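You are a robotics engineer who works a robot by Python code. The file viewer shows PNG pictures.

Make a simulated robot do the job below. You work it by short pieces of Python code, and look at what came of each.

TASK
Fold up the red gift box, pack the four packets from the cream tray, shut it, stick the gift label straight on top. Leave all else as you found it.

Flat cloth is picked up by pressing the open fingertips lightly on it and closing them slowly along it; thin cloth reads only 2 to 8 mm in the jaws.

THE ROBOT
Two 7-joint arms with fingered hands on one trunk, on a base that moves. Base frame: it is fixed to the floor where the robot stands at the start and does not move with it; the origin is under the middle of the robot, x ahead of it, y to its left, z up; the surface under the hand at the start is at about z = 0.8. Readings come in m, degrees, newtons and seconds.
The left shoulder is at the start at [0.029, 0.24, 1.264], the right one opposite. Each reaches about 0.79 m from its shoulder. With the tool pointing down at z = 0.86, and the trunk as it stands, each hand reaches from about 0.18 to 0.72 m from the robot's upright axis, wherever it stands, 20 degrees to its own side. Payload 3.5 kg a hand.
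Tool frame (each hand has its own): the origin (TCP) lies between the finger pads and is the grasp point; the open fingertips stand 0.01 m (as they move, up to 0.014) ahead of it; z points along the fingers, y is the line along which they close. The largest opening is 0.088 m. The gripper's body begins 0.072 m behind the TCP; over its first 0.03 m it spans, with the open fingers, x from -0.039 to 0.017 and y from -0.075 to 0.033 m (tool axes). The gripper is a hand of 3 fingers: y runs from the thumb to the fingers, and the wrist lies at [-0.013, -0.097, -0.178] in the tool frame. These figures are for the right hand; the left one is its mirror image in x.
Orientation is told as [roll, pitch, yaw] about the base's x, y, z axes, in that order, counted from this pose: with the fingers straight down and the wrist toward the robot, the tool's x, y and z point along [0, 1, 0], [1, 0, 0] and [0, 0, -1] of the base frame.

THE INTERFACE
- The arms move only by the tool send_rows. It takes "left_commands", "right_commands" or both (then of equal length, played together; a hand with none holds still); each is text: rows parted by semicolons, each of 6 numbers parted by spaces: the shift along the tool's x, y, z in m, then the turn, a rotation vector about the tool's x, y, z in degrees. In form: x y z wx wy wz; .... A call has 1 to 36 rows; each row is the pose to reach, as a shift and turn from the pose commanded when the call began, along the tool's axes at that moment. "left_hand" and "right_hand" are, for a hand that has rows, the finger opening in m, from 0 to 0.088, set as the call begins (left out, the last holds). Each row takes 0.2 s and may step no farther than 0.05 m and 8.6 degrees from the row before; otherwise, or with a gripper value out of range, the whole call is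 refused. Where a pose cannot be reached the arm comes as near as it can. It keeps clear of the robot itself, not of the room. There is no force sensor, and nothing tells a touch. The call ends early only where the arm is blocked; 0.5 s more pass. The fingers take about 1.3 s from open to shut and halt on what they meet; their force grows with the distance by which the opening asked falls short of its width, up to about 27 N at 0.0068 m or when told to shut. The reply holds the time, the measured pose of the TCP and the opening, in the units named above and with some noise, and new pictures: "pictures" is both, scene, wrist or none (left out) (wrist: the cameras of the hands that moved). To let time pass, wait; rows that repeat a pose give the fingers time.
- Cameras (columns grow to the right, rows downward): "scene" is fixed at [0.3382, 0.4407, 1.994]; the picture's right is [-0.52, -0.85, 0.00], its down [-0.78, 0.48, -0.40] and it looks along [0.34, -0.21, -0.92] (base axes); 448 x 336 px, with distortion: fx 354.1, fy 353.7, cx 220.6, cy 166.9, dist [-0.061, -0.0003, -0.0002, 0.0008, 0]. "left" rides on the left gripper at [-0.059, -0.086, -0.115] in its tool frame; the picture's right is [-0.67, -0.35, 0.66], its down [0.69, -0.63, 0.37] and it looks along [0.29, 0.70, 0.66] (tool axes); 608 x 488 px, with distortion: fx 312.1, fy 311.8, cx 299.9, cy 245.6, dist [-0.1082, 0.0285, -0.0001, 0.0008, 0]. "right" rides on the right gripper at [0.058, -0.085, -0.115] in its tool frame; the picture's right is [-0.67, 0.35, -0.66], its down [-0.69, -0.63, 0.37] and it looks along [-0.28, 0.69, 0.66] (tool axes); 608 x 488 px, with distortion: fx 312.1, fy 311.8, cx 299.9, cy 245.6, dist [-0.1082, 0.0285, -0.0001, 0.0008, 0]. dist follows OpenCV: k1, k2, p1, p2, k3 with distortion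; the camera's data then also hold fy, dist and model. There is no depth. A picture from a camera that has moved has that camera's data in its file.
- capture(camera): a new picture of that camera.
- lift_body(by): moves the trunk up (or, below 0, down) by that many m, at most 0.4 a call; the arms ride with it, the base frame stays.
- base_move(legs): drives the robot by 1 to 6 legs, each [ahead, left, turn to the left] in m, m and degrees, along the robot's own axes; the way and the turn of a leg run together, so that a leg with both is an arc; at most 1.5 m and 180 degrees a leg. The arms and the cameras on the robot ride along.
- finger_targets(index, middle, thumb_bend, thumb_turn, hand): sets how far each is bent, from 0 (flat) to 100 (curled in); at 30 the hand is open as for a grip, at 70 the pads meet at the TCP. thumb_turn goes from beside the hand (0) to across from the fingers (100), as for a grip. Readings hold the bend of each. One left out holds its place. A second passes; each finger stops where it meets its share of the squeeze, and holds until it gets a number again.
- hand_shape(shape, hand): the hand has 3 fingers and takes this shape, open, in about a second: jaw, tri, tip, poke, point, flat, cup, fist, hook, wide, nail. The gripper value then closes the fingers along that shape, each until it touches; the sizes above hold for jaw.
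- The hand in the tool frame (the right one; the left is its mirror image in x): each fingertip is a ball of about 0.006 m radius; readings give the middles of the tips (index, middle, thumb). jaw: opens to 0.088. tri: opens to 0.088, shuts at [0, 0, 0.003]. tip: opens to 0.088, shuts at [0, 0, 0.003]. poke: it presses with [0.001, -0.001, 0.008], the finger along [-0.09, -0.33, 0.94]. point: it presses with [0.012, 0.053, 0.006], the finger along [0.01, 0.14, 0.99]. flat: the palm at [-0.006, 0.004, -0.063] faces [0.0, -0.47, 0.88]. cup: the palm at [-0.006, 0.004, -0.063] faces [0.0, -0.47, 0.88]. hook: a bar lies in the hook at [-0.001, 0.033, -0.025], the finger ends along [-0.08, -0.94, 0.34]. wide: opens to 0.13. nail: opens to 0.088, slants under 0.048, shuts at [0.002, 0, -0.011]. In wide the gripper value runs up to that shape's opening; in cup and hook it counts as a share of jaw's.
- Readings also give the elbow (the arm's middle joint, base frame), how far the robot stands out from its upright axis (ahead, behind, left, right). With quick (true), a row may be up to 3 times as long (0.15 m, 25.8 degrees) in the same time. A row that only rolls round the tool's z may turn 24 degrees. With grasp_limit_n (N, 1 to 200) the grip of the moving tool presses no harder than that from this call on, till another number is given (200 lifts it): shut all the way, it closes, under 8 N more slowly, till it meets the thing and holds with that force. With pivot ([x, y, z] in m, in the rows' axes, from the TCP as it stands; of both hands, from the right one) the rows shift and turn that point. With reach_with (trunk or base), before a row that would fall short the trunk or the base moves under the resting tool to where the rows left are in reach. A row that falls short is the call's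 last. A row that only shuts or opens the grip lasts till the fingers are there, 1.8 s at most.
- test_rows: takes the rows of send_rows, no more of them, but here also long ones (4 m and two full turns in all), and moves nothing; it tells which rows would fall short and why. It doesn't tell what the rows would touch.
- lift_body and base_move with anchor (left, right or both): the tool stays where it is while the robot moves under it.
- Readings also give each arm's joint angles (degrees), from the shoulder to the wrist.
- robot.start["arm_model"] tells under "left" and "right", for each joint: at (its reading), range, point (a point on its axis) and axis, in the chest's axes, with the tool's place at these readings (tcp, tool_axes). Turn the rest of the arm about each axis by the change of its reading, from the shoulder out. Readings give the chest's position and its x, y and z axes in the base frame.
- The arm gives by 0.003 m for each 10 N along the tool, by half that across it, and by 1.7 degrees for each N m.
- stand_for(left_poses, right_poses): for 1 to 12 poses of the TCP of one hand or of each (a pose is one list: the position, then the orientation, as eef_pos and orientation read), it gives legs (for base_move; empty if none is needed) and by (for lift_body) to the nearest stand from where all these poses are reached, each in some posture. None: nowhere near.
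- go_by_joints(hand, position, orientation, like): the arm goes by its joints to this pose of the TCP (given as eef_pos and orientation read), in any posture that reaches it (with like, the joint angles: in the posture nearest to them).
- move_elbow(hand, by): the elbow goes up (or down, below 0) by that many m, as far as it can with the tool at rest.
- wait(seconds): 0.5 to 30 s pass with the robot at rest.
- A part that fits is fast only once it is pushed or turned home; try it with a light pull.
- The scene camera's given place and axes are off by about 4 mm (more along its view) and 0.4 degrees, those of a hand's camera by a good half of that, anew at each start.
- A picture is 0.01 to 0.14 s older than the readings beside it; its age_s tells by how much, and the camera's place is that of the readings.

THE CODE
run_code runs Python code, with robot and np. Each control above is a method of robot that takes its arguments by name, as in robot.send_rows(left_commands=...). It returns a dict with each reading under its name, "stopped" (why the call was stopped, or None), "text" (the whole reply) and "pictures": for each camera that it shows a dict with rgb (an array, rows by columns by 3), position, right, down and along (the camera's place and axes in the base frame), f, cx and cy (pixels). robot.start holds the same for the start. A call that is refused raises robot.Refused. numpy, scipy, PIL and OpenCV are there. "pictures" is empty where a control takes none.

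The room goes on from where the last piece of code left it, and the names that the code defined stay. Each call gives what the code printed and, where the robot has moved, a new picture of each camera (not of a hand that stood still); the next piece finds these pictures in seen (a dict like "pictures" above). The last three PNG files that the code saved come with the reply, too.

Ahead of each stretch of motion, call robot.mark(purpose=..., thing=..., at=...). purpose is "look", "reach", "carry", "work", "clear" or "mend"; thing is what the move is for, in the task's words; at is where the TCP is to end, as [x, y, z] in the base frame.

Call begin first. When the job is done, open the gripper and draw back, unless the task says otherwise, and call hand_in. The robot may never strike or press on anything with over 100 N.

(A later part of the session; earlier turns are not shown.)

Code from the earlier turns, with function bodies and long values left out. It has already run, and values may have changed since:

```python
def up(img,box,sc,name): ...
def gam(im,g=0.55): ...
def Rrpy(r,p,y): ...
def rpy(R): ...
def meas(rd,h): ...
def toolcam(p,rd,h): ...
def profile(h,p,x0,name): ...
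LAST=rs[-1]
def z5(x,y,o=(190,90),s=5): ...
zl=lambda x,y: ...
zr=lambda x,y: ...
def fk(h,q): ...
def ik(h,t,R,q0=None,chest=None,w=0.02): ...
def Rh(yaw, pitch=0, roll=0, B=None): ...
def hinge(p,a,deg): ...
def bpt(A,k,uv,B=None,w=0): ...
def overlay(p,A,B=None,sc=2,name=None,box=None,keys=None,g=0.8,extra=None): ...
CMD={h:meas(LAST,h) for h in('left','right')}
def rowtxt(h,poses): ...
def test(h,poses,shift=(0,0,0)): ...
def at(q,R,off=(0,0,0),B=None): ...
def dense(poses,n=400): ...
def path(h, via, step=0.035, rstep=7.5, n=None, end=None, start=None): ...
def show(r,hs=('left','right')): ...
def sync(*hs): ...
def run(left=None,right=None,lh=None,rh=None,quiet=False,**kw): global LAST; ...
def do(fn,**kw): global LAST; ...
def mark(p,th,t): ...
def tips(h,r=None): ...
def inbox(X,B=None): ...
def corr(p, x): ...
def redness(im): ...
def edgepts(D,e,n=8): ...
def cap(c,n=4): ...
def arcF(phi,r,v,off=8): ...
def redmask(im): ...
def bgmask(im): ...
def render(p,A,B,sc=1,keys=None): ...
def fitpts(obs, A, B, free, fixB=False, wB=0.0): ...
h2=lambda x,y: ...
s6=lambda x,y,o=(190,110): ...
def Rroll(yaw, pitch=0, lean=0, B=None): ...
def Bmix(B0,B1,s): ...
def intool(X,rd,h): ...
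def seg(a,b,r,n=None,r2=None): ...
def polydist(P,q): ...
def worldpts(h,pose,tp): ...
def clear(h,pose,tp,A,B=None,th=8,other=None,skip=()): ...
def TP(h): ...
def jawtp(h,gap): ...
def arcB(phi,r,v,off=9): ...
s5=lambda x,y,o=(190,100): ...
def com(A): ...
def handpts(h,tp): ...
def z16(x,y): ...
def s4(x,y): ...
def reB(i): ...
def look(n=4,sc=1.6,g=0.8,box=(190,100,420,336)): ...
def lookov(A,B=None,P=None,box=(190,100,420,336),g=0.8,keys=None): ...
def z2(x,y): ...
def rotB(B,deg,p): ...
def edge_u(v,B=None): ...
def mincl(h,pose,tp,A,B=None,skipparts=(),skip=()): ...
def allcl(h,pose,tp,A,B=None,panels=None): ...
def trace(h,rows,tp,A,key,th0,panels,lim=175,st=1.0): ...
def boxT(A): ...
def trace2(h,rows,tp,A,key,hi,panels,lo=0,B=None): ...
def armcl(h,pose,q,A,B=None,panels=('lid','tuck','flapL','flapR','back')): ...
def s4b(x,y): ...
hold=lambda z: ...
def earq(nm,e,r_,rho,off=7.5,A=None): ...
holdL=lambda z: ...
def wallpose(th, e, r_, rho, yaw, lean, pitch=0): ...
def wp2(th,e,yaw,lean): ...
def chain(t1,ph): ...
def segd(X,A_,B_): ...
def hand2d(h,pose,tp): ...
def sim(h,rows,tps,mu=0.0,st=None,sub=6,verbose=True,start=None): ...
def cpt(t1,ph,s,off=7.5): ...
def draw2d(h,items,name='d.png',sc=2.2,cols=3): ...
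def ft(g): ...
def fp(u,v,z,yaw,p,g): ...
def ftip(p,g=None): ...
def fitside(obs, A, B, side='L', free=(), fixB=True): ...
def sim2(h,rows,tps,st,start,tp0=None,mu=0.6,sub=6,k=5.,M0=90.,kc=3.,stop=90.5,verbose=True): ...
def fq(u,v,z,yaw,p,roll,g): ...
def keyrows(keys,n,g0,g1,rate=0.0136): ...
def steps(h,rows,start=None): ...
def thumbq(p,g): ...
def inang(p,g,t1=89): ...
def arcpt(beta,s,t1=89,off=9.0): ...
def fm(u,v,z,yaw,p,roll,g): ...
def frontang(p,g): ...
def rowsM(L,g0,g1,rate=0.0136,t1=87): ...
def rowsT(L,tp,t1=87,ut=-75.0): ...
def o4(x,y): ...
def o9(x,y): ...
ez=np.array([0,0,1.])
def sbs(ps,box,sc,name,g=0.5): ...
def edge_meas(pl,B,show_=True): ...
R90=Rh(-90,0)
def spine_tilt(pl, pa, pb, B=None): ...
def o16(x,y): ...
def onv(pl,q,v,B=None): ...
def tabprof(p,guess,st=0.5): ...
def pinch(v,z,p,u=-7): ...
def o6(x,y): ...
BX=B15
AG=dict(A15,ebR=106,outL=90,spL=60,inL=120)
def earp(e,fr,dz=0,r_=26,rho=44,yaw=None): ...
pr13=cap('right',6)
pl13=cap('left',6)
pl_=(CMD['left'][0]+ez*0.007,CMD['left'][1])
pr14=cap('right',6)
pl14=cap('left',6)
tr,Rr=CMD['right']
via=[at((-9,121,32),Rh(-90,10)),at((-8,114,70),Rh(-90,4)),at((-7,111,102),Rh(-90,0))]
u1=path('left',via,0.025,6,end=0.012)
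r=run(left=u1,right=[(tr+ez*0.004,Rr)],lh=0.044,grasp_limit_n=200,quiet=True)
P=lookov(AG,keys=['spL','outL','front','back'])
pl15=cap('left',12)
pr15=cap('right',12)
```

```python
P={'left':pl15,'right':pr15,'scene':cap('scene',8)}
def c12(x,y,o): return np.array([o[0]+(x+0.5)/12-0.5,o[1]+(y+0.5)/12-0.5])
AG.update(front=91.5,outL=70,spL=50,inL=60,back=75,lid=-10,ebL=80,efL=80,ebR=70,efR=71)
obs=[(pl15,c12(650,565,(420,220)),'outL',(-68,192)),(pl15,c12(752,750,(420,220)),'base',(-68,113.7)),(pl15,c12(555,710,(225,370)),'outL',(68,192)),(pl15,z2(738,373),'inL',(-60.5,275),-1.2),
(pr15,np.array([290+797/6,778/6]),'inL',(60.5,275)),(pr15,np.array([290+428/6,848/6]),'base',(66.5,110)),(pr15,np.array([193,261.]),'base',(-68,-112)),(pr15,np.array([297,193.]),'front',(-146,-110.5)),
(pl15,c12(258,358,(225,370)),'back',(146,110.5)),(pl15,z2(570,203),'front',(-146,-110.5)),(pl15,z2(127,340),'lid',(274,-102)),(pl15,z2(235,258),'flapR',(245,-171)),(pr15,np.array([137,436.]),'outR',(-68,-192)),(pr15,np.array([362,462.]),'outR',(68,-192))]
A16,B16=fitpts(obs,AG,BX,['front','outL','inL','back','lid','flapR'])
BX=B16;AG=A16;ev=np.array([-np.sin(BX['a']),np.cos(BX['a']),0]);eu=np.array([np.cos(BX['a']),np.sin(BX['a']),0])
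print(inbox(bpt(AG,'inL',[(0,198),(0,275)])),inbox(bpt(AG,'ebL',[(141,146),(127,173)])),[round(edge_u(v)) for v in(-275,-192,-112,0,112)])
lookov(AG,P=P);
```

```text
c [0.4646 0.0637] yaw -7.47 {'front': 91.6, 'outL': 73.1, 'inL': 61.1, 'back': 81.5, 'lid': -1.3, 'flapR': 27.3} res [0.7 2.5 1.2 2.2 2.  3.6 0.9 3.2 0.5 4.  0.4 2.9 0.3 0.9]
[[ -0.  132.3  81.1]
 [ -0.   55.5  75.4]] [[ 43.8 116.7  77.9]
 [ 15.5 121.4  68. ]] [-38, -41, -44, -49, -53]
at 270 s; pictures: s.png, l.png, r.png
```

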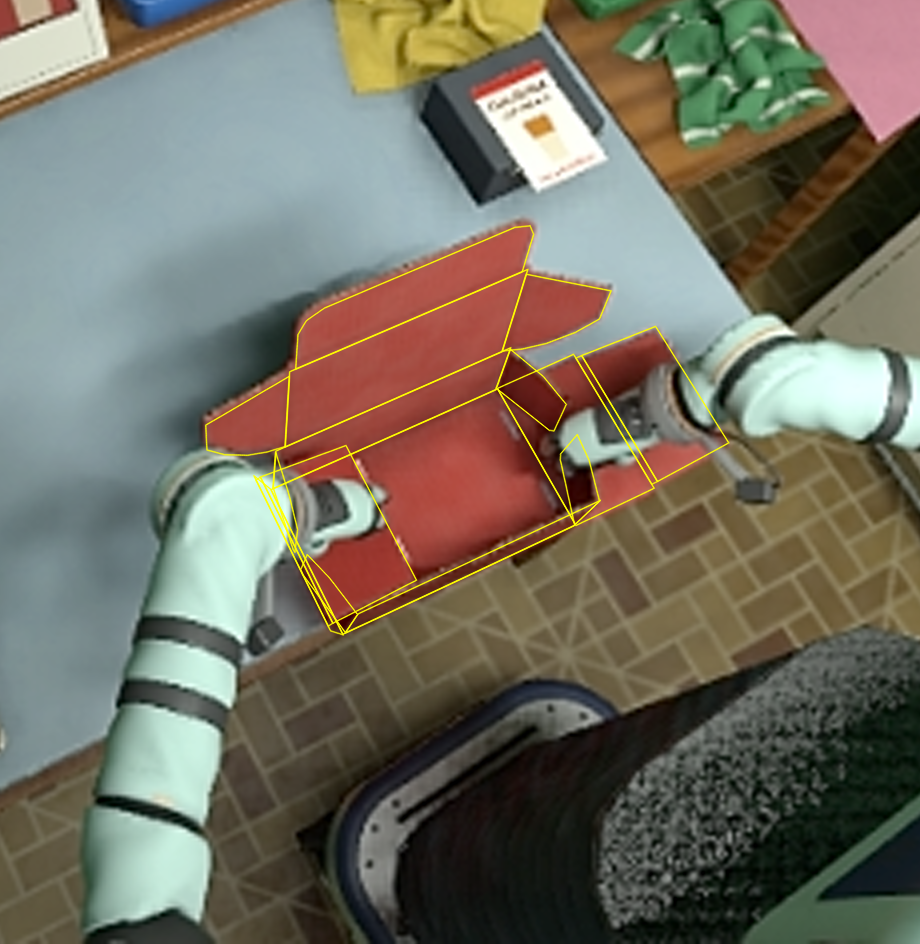

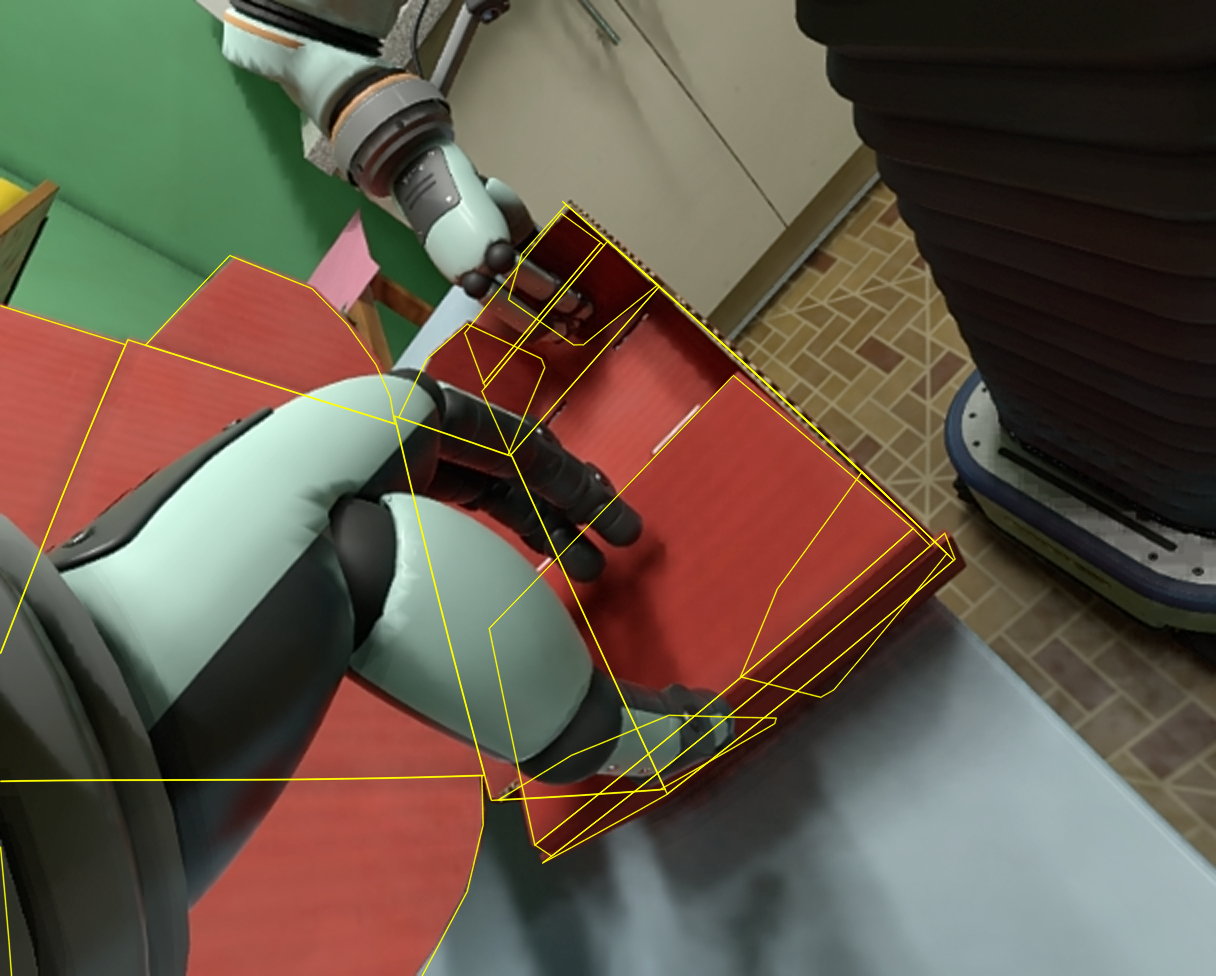

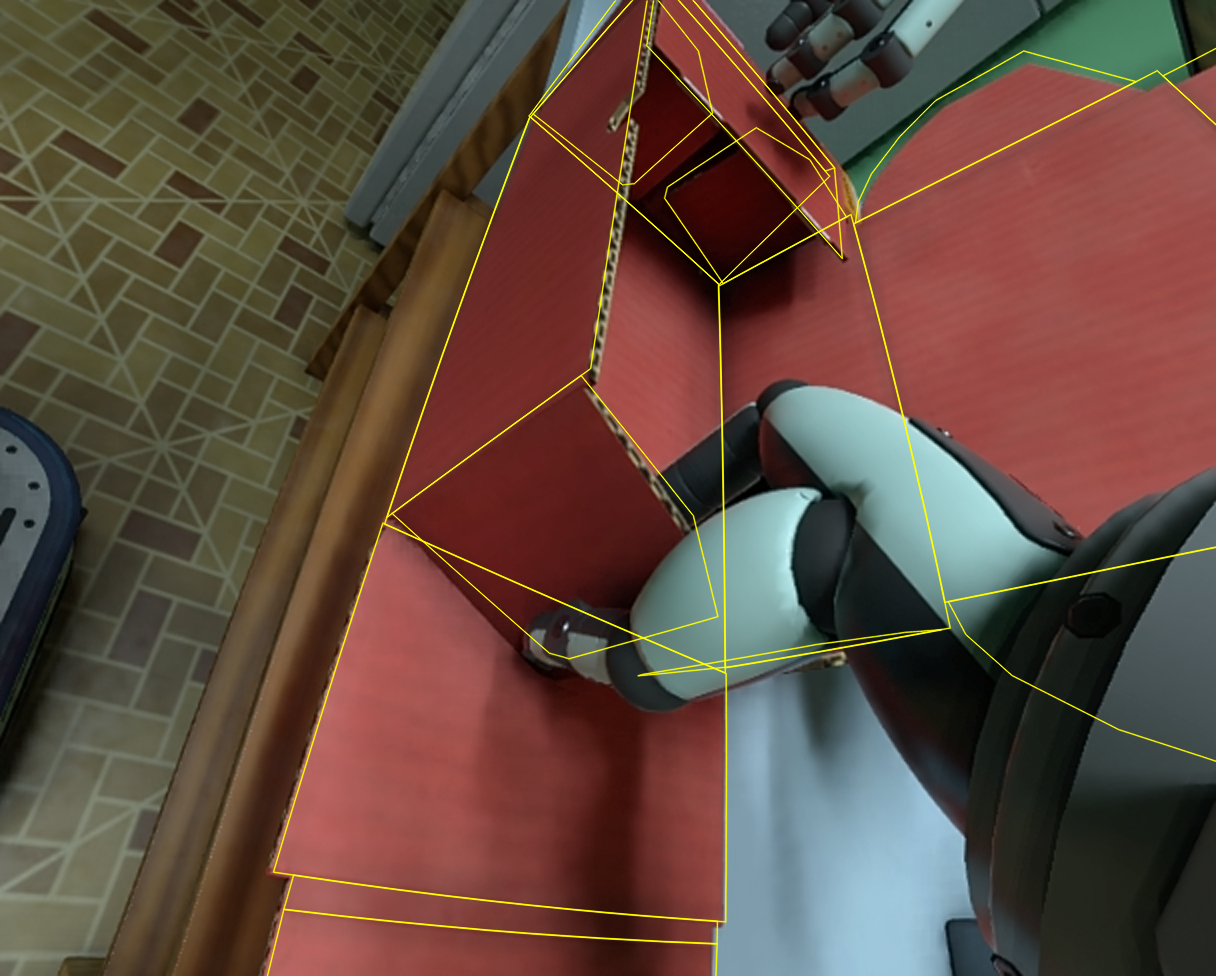

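```python
G3=0.030
vv=[fp(0,107,101,-90,-15,G3),fp(4,108,91,-90,-28,G3)]
w0=path('left',vv,0.012,6)
vv=[fp(5,98,84,-90,-28,G3),fp(5,91,74,-90,-22,G3),fp(5,85,57,-90,-12,G3),fp(5,82,40,-90,-3,G3)]
w1=path('left',vv,0.008,4,start=w0[-1])
tp3=jawtp('left',G3)
for p in w0: print(ftip(p,G3).round(),thumbq(p,G3).round(),clear('left',p,tp3,AG,th=5))
st,o=sim2('left',w1,[tp3]*len(w1),(73,111,88,180),w0[-1],k=3.8,M0=68)
print(test('left',w0+w1),clear('left',w1[-1],tp3,dict(AG,outL=87,spL=65,inL=90),th=8))
```

```text
[ -2.  98. 100.] [ -4. 141.  97.] []
[ -1. 105. 101.] [ -3. 148.  94.] []
[  1. 107. 101.] [ -1. 149.  89.] []
[  2. 108.  97.] [  0. 148.  82.] [(4, 'thumb', 'spL', (0, 190, -13)), (5, 'thumb', 'outL', (0, 201, -10))]
[  4. 108.  91.] [  2. 146.  72.] [(3, 'index', 'inL', (-3, 221, -12)), (3, 'middle', 'inL', (11, 221, -12)), (3, 'thumb', 'outL', (2, 191, -12)), (3, 'thumb', 'spL', (2, 182, -7))]
t1  74 ph 110 Fn(v,z)  -3.2  -3.6 [('out', 'thumb', 73, np.float64(3.7)), ('in', 'middle', 28, np.float64(4.6))] palm 56 thumb -1
t1  77 ph 116 Fn(v,z)  -3.2  -4.1 [('out', 'thumb', 67, np.float64(4.5)), ('in', 'middle', 29, np.float64(5.3))] palm 50 thumb -2
t1  79 ph 124 Fn(v,z)  -1.4  -4.4 [('out', 'thumb', 63, np.float64(3.6)), ('in', 'index', 30, np.float64(5.5))] palm 47 thumb -1
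t1  80 ph 130 Fn(v,z)  -0.7  -4.3 [('out', 'thumb', 60, np.float64(3.7)), ('in', 'middle', 32, np.float64(5.7))] palm 44 thumb -1
t1  81 ph 136 Fn(v,z)  -0.9  -3.9 [('out', 'thumb', 56, np.float64(4.5)), ('in', 'index', 35, np.float64(5.8))] palm 40 thumb -1
t1  81 ph 142 Fn(v,z)  -1.1  -3.4 [('out', 'thumb', 53, np.float64(5.1)), ('in', 'middle', 39, np.float64(5.8))] palm 37 thumb -2
t1  82 ph 147 Fn(v,z)  -1.5  -2.9 [('out', 'thumb', 49, np.float64(5.7)), ('in', 'index', 43, np.float64(5.6))] palm 34 thumb -2
t1  82 ph 151 Fn(v,z)  -2.0  -2.4 [('out', 'thumb', 44, np.float64(6.3)), ('in', 'index', 48, np.float64(5.4))] palm 31 thumb -2
t1  84 ph 155 Fn(v,z)  -0.1  -4.1 [('out', 'thumb', 84, np.float64(4.9)), ('in', 'middle', 52, np.float64(5.3))] palm 26 thumb -2
['every row is in reach'] [(-3, 'index', 'inL', (-2, 249, -6)), (-3, 'middle', 'inL', (12, 249, -6)), (1, 'thumb', 'ebL', (96, 182, -2)), (1, 'thumb', 'efL', (-108, 181, -2)), (1, 'thumb', 'outL', (3, 152, -10)), (3, 'thumb', 'spL', (2, 179, -10))]
at 270 s; pictures: scene
```

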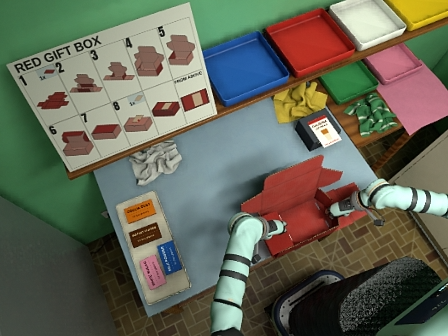

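```python
import inspect
P=lookov(AG,BX)
show(LAST) if 'show' in globals() else None
```

```text
left pos [0.4741 0.1755 0.903 ] box [ -5.1 112.1 101. ] rpy [0.0, 0.4, -98.3] err mm [ 0.5  2.  -1. ] deg [ 0.4 -0.1 -0.1] gap 0.043 bend [49.0, 51.0, 52.0, 100.0]
   tips [[-5.1, 27.7, 3.9], [9.9, 27.6, 3.2], [0.2, -28.3, 1.9]] q [42.7, 48.5, -52.4, 93.4, 114.2, -75.3, -39.9]
right pos [ 0.4237 -0.0562  0.8266] box [ -24.9 -124.2   24.6] rpy [0.0, -0.1, 62.7] err mm [1.5 1.1 2.1] deg [ 0.1 -0.  -0.1] gap 0.0 bend [71.0, 72.0, 67.0, 100.0]
   tips [[3.5, 0.2, 1.9], [-8.8, -0.3, 3.8], [0.5, -8.9, 2.1]] q [17.9, 33.3, -42.3, 105.0, 63.0, -66.2, 1.0]
at 270 s; pictures: s.png, l.png, r.png
```

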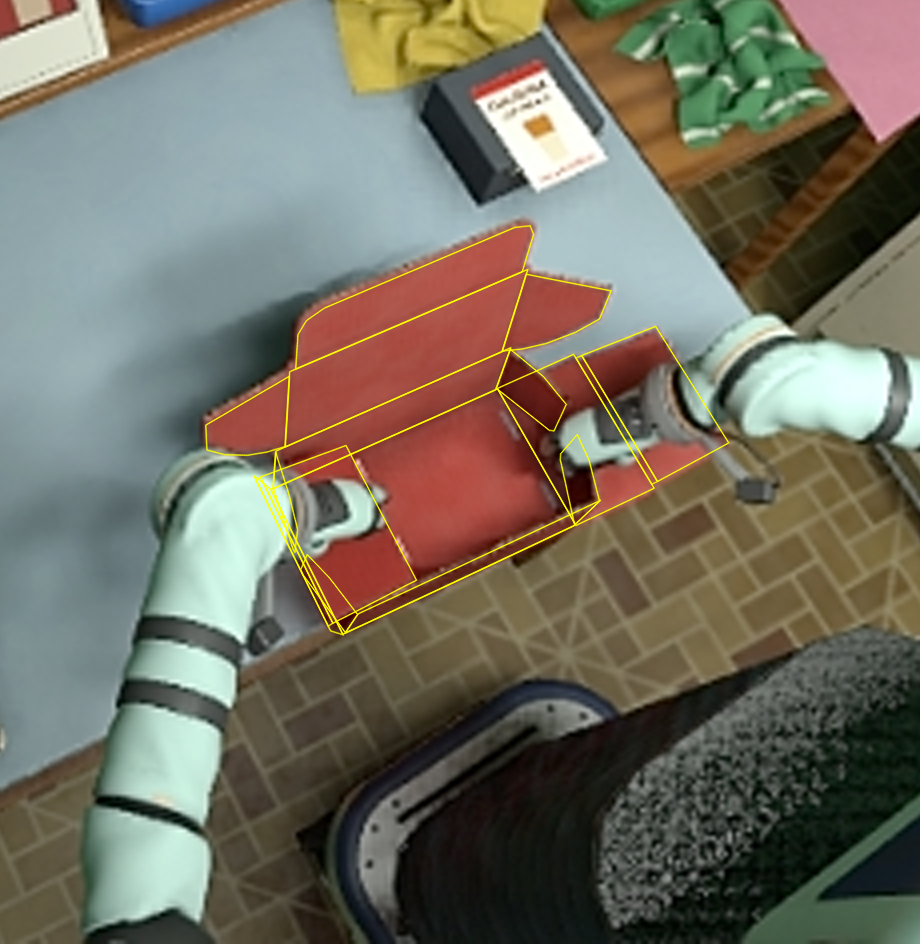

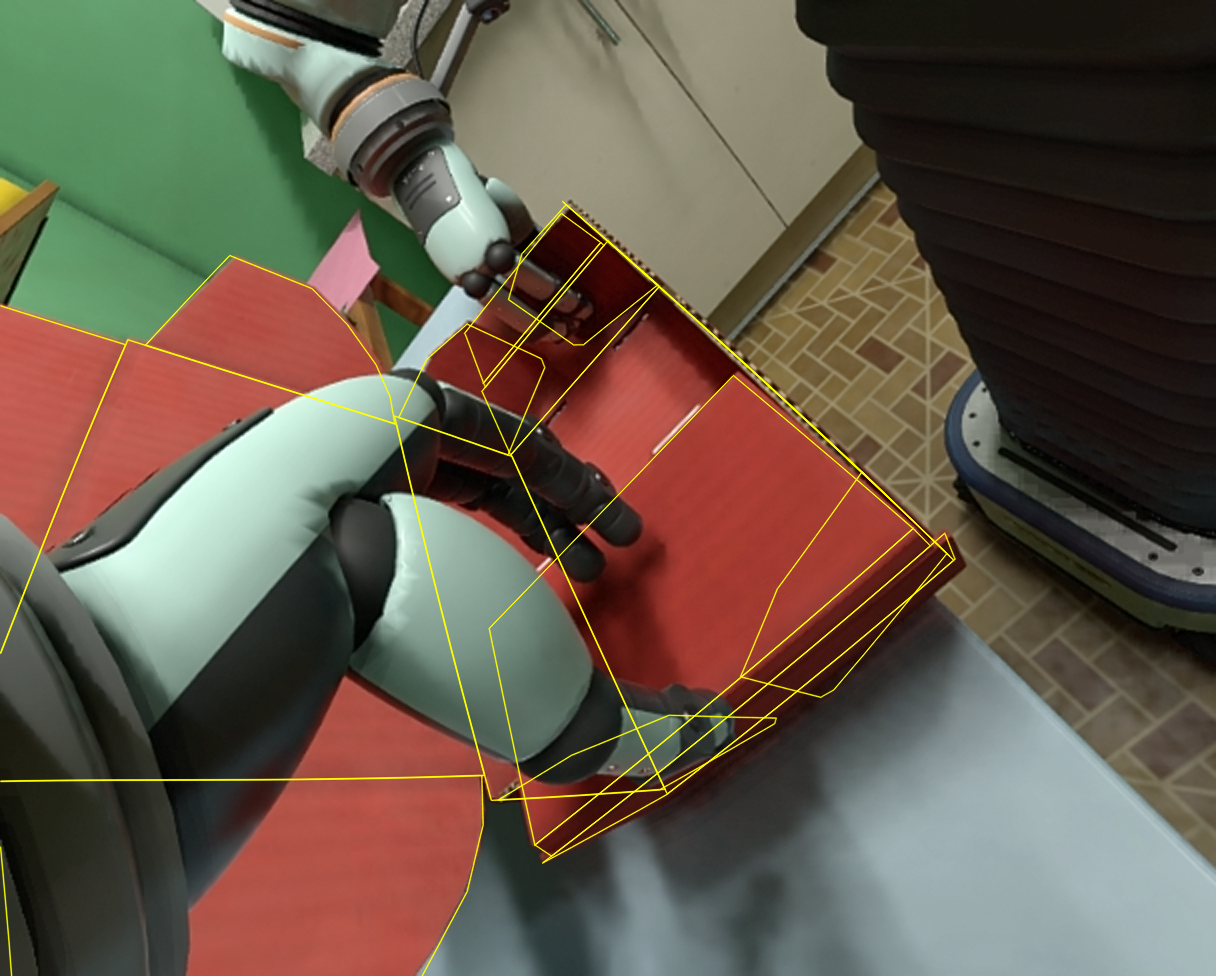

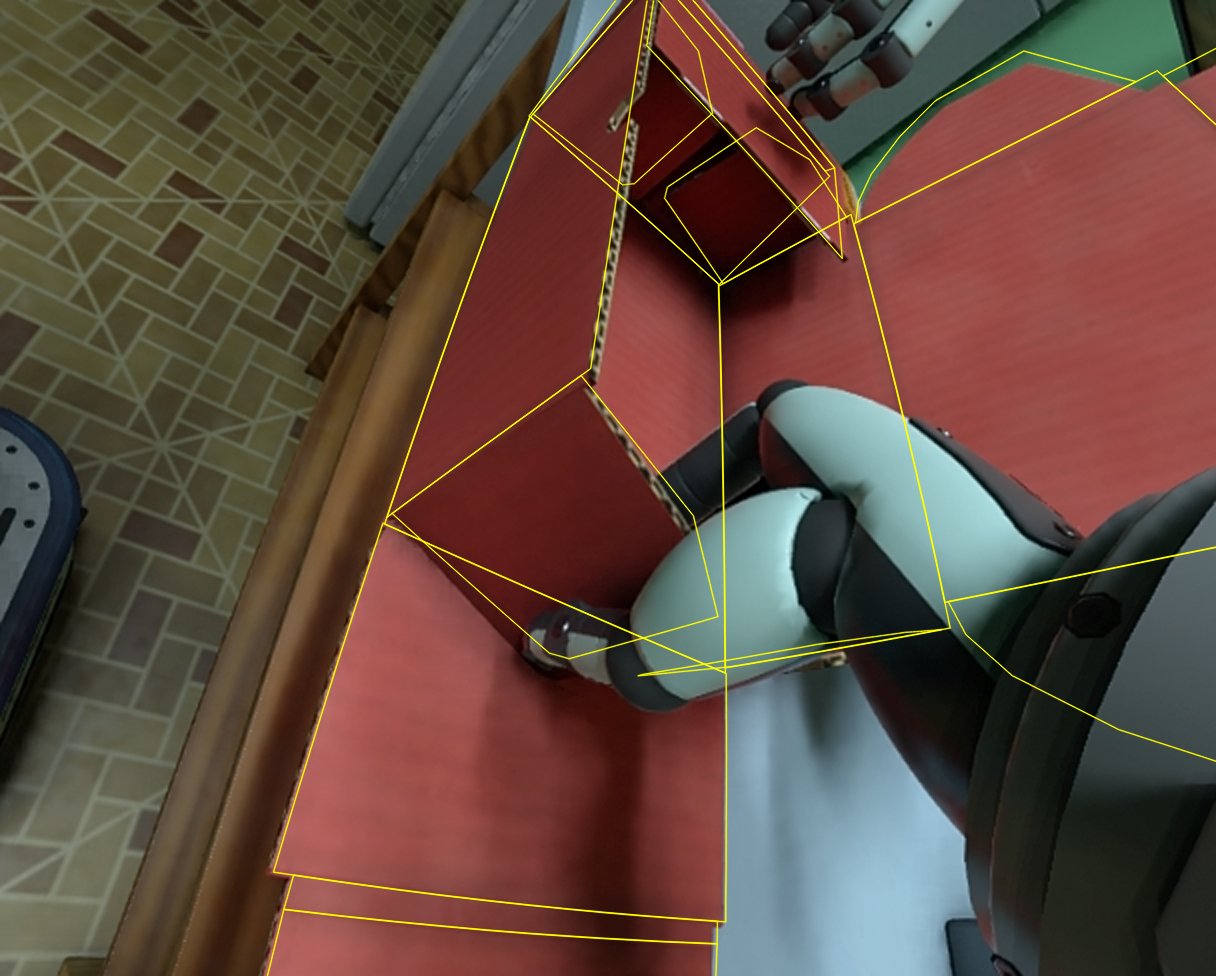

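```python
for p in w0+w1:
    print(ftip(p,G3),thumbq(p,G3),np.round(rpy(p[1]),1))
print(steps('left',w0+w1))
print(CMD['right'][0],inbox(CMD['right'][0]))
print(tp3)
```

```text
[ -2.5  98.5 100.5] [ -4.2 141.4  97.3] [  0.   -5.6 -97.8]
[ -1.1 105.2 101. ] [ -3.1 147.6  93.6] [  0.  -11.2 -97.5]
[  0.6 107.2 100.7] [ -1.4 148.6  89.2] [  0.  -16.8 -97.5]
[  2.4 107.7  97.1] [  0.4 147.8  81.6] [  0.  -22.4 -97.5]
[  4. 108.  91.] [  2.  146.4  71.7] [  0.  -28.  -97.5]
[  4.6 102.1  87.1] [  2.6 140.5  67.8] [  0.  -28.  -97.5]
[ 5.1 96.6 82.4] [  3.1 135.1  63.3] [  0.  -27.8 -97.5]
[ 5.  92.7 77.3] [  3.  132.3  60.4] [  0.  -24.5 -97.5]
[ 5.  90.1 72.2] [  3.  130.7  57.8] [  0.  -20.9 -97.5]
[ 5.  87.7 66.2] [  3.  129.1  54.3] [  0.  -17.3 -97.5]
[ 5.  85.8 60.1] [  3.  127.8  50.8] [  0.  -13.7 -97.5]
[ 5.  84.2 53.7] [  3.  126.7  47.1] [  0.  -10.2 -97.5]
[ 5.  82.9 47. ] [  3.  125.8  43. ] [  0.   -6.6 -97.5]
[ 5. 82. 40.] [  3.  125.   38.7] [  0.   -3.  -97.5]
(array([10.,  7.,  3.,  6.,  8.,  7.,  7.,  5.,  4.,  5.,  5.,  5.,  6.,  6.]), array([5.6, 5.6, 5.6, 5.6, 5.6, 0. , 0.2, 3.3, 3.6, 3.6, 3.6, 3.6, 3.6, 3.6]))
[ 0.4222 -0.0573  0.8245] [ -26.3 -125.5   22.5]
[[ -5.  21.   3.]
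 [  9.  21.   3.]
 [  0. -22.   2.]]
at 270 s; pictures: none, as the robot has not moved
```

```python
mark('work','red gift box: left inner wall',w1[-1][0])
t,R=CMD['right']
rr=[(t-np.array([0,0,0.002*(i+1)]),R) for i in range(3)]
r=run(left=w0+w1,right=rr,lh=G3)
P=look()
```

```text
{"left joints allow a turn about the tool's z of": [190.0, -160.0], "right joints allow a turn about the tool's z of": [80.0, -250.0]}
left pos [0.4821 0.1651 0.8424] box [  4.2 102.8  40.4] rpy [0.1, -2.8, -97.5] err mm [ 1.1 -0.5 -1.5] deg [ 0.2 -0.1 -0. ] gap 0.0287 bend [56.0, 57.0, 57.0, 100.0]
   tips [[-5.5, 20.5, 3.7], [8.5, 21.0, 2.9], [-0.3, -22.5, 2.7]] q [39.0, 40.9, -51.9, 81.0, 113.4, -71.7, -51.7]
right pos [ 0.4235 -0.055   0.826 ] box [ -25.3 -123.1   24. ] rpy [-0.3, -0.3, 62.8] err mm [1.3 2.3 7.5] deg [ 0.1 -0.4 -0. ] gap 0.0 bend [72.0, 72.0, 67.0, 100.0]
   tips [[3.5, 0.2, 1.9], [-8.5, -0.8, 3.7], [0.5, -8.9, 2.1]] q [17.9, 33.1, -42.4, 104.7, 62.9, -65.9, 0.7]
at 273 s; pictures: scene, left, s.png, l.png, r.png
```

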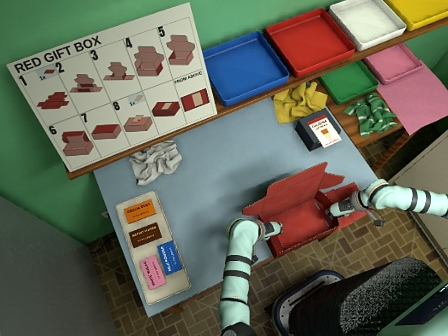

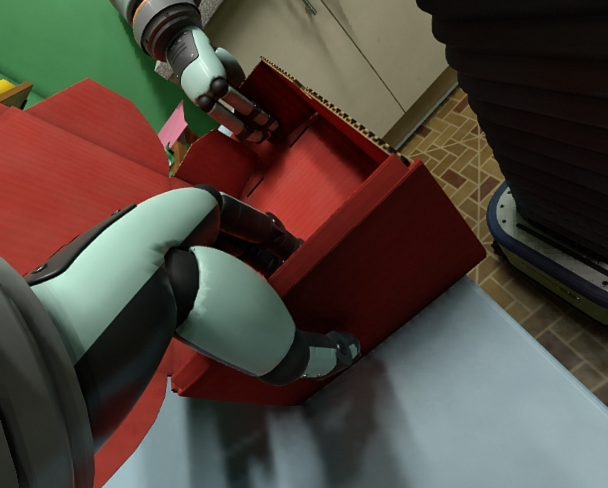

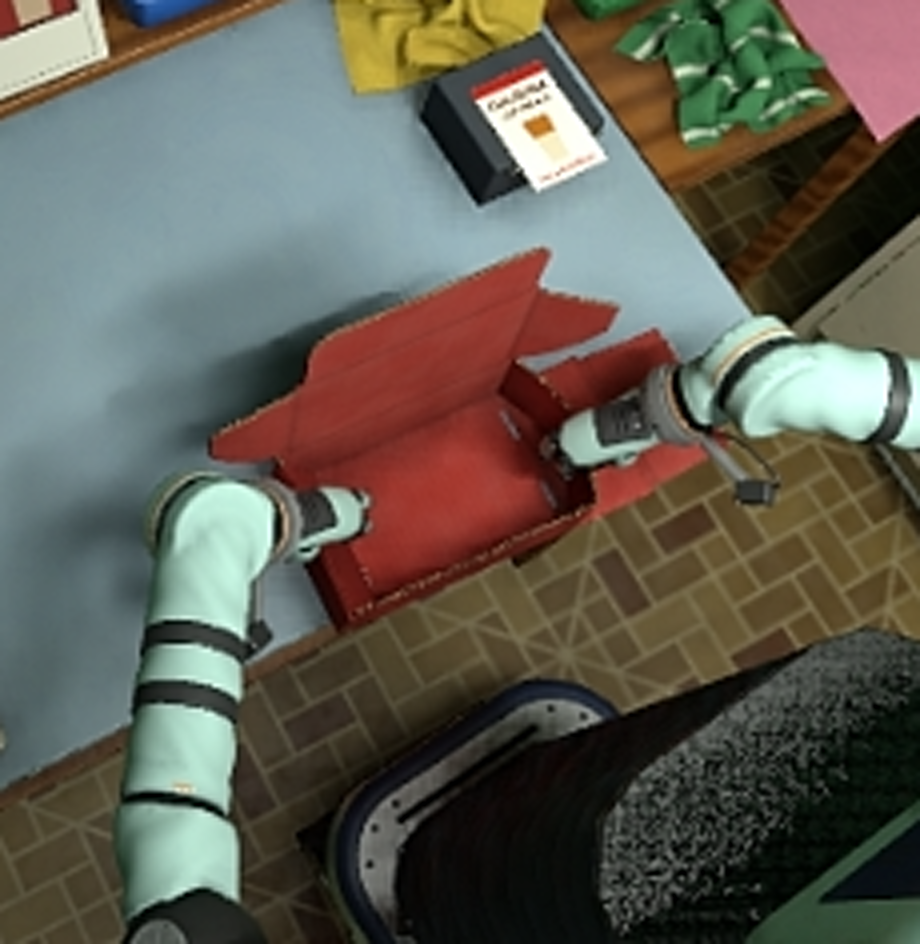

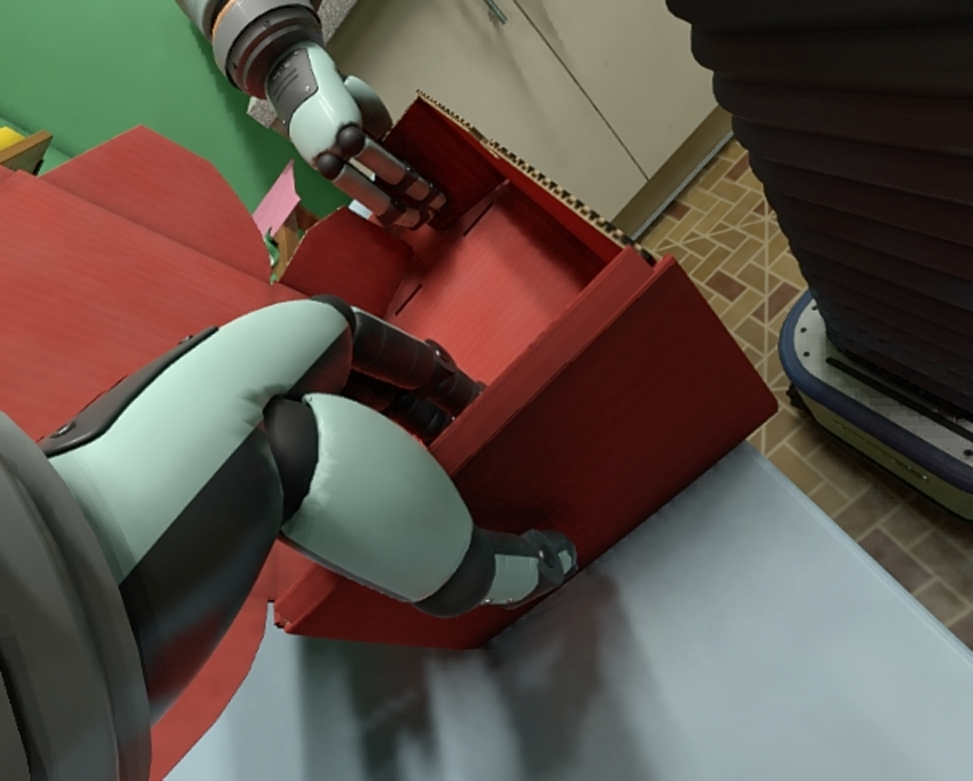

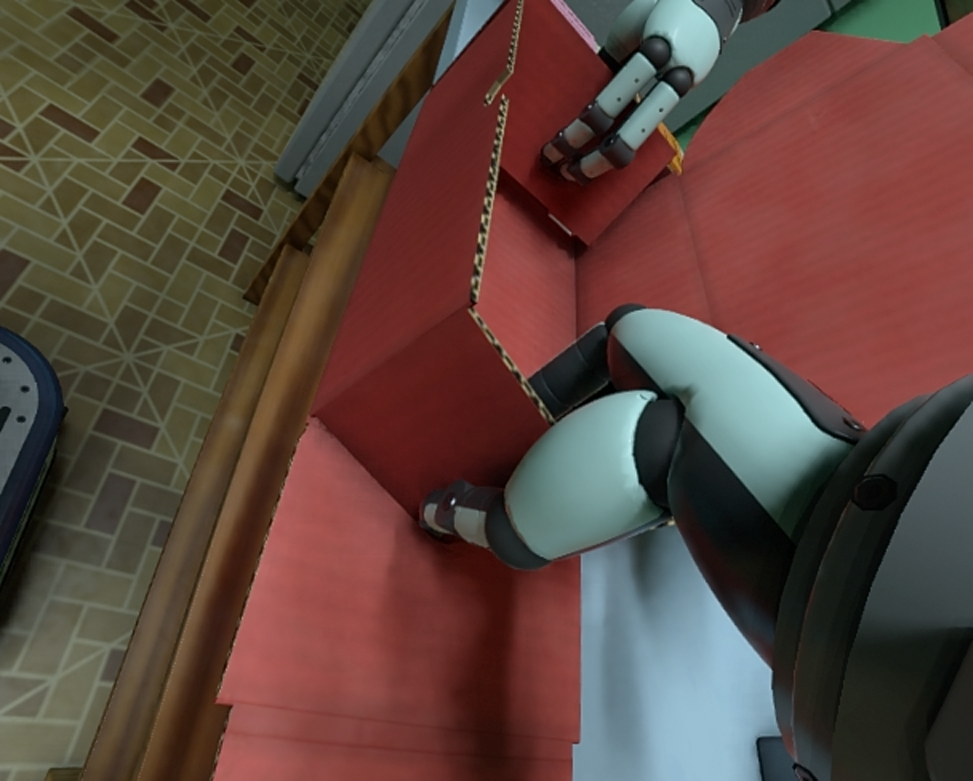

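```python
A=dict(AG,back=89,outL=90,spL=80,inL=80)
P=lookov(A,BX,keys=None)
```

```text
at 273 s; pictures: s.png, l.png, r.png
```

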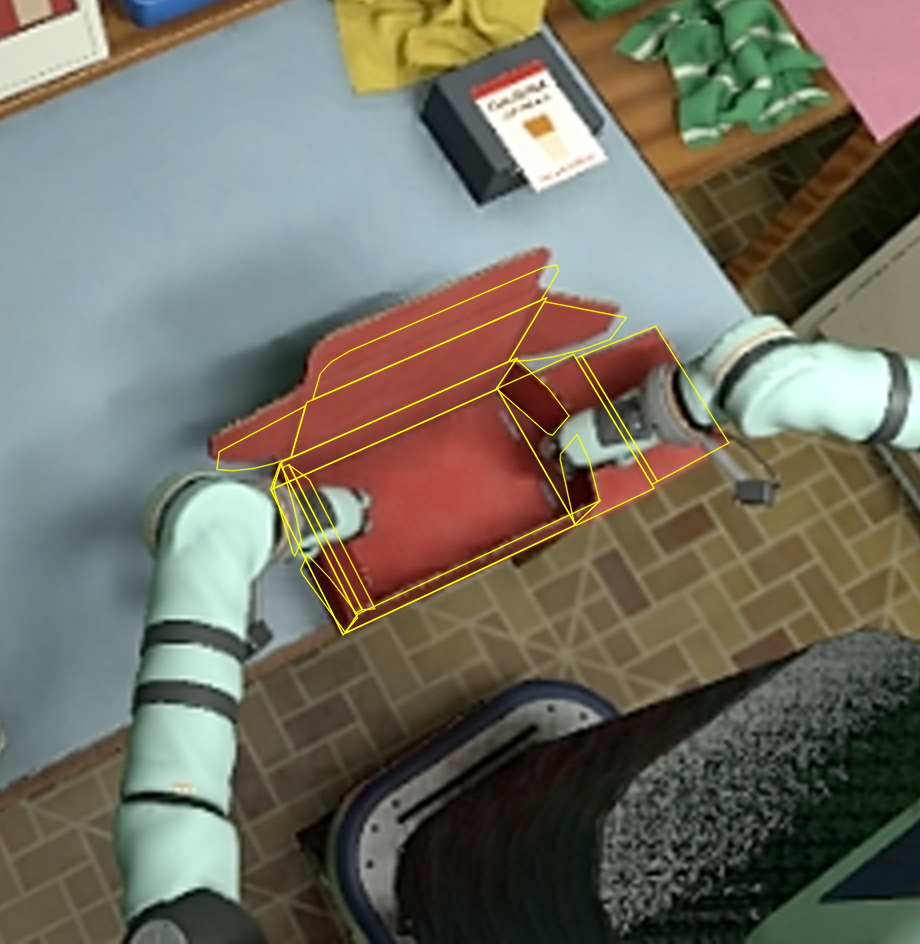

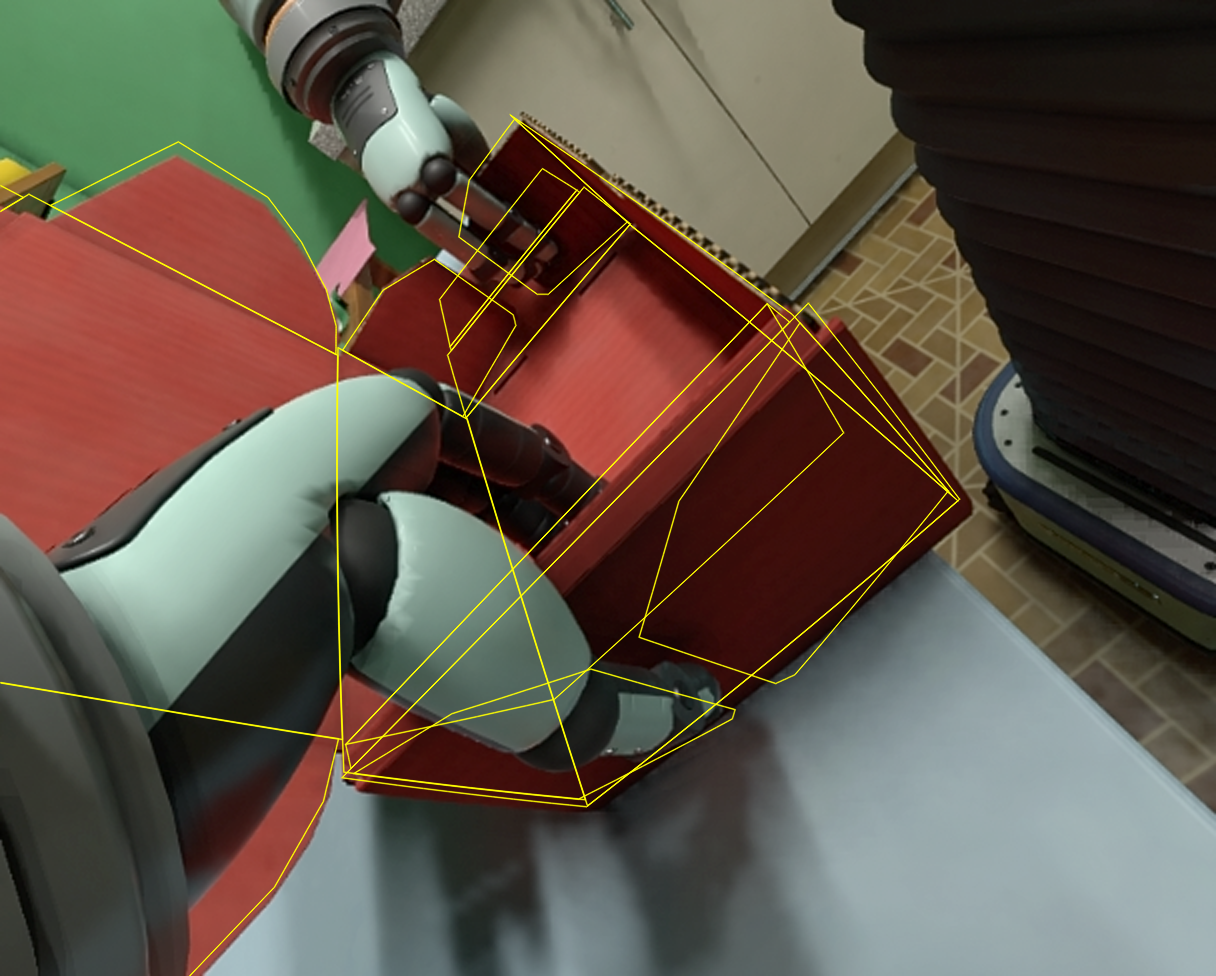

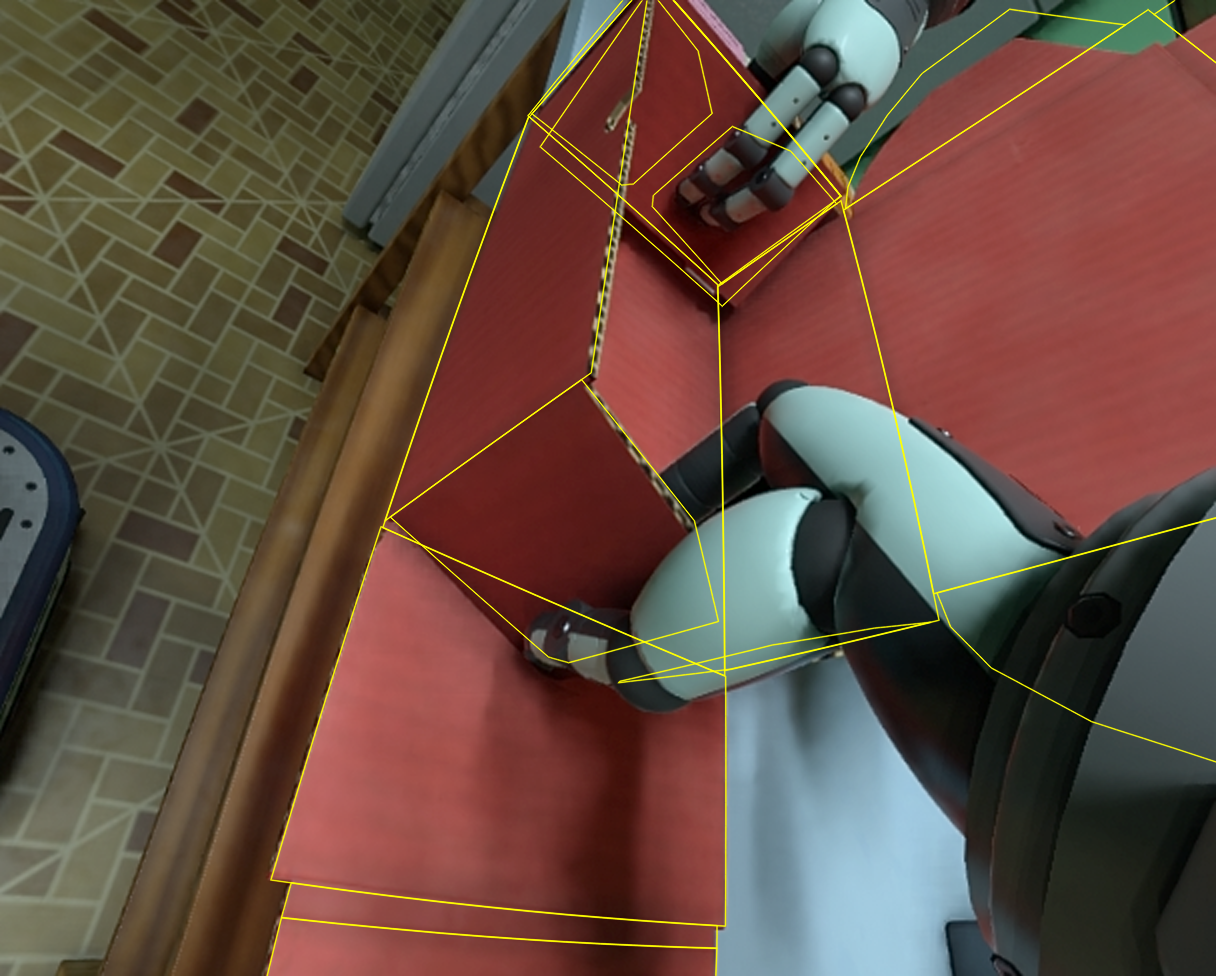

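```python
AG=dict(AG,back=86,outL=88,spL=78,inL=78)
w2=[fp(5,v,z,-90,p,G3) for v,z,p in [(82.5,33,0),(84,26,3),(92,21,8),(98,20,10)]]
st,out=sim2('left',w2,[tp3]*4,(88,156,91,175),CMD['left'],k=3.8,M0=68)
for p in w2: print(ftip(p,G3),thumbq(p,G3),inbox(p[0]))
print(test('left',w2))
print(clear('left',w2[-1],tp3,AG,skip=('inL','outL','spL','efL','ebL')))
```

```text
t1  86 ph 160 Fn(v,z)   0.2  -3.9 [('out', 'thumb', 84, np.float64(5.1)), ('in', 'index', 56, np.float64(5.4))] palm 21 thumb -2
t1  87 ph 164 Fn(v,z)   0.0  -3.6 [('out', 'thumb', 84, np.float64(5.4)), ('in', 'middle', 60, np.float64(5.4))] palm 16 thumb -2
t1  86 ph 172 Fn(v,z)   2.1  -2.0 [('out', 'thumb', 83, np.float64(3.7)), ('in', 'middle', 62, np.float64(5.8))] palm 13 thumb -1
t1  83 ph 177 Fn(v,z)   2.3  -2.4 [('out', 'thumb', 85, np.float64(4.2)), ('in', 'index', 62, np.float64(6.4))] palm 14 thumb -1
[ 5.  82.5 33. ] [  3.  125.5  34. ] [  3.  103.5  36. ]
[ 5. 84. 26.] [  3.  126.9  29.2] [  3.  104.8  30.1]
[ 5. 92. 21.] [  3.  134.4  28. ] [  3.  112.4  26.9]
[ 5. 98. 20.] [  3.  140.2  28.5] [  3.  118.2  26.6]
['every row is in reach']
[]
at 273 s; pictures: scene
```

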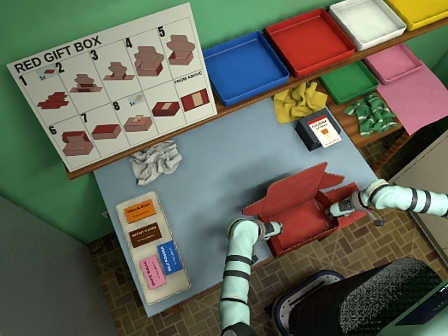

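```python
mark('work','red gift box: left inner wall',w2[-1][0])
r=run(left=w2,quiet=True)
print(r['left_finger_gap'],r['left_bend'],inbox(tips('left')))
r=run(left=[w2[-1]]*2,lh=0.0)
print(inbox(tips('left')))
P=look()
```

```text
{"left joints allow a turn about the tool's z of": [200.0, -150.0]}
0.0292 [56.0, 55.0, 57.0, 100.0] [[ -1.4  95.9  20.9]
 [ 14.7  96.5  18.7]
 [  3.8 140.4  27.9]]
{"left joints allow a turn about the tool's z of": [200.0, -150.0]}
left pos [0.4843 0.1821 0.8279] box [  4.2 119.9  25.9] rpy [0.3, 9.9, -97.6] err mm [ 1.4  1.6 -0.7] deg [-0.1 -0.3 -0.2] gap 0.0136 bend [61.0, 60.0, 73.0, 100.0]
   tips [[-4.1, 17.1, 3.1], [9.0, 17.9, 2.4], [0.5, 1.6, -0.1]] q [43.7, 41.5, -59.8, 82.7, 102.4, -71.5, -40.9]
[[  0.  103.6  19.9]
 [ 13.1 102.7  20.5]
 [  4.7 118.3  25.7]]
at 277 s; pictures: scene, left, s.png, l.png, r.png
```

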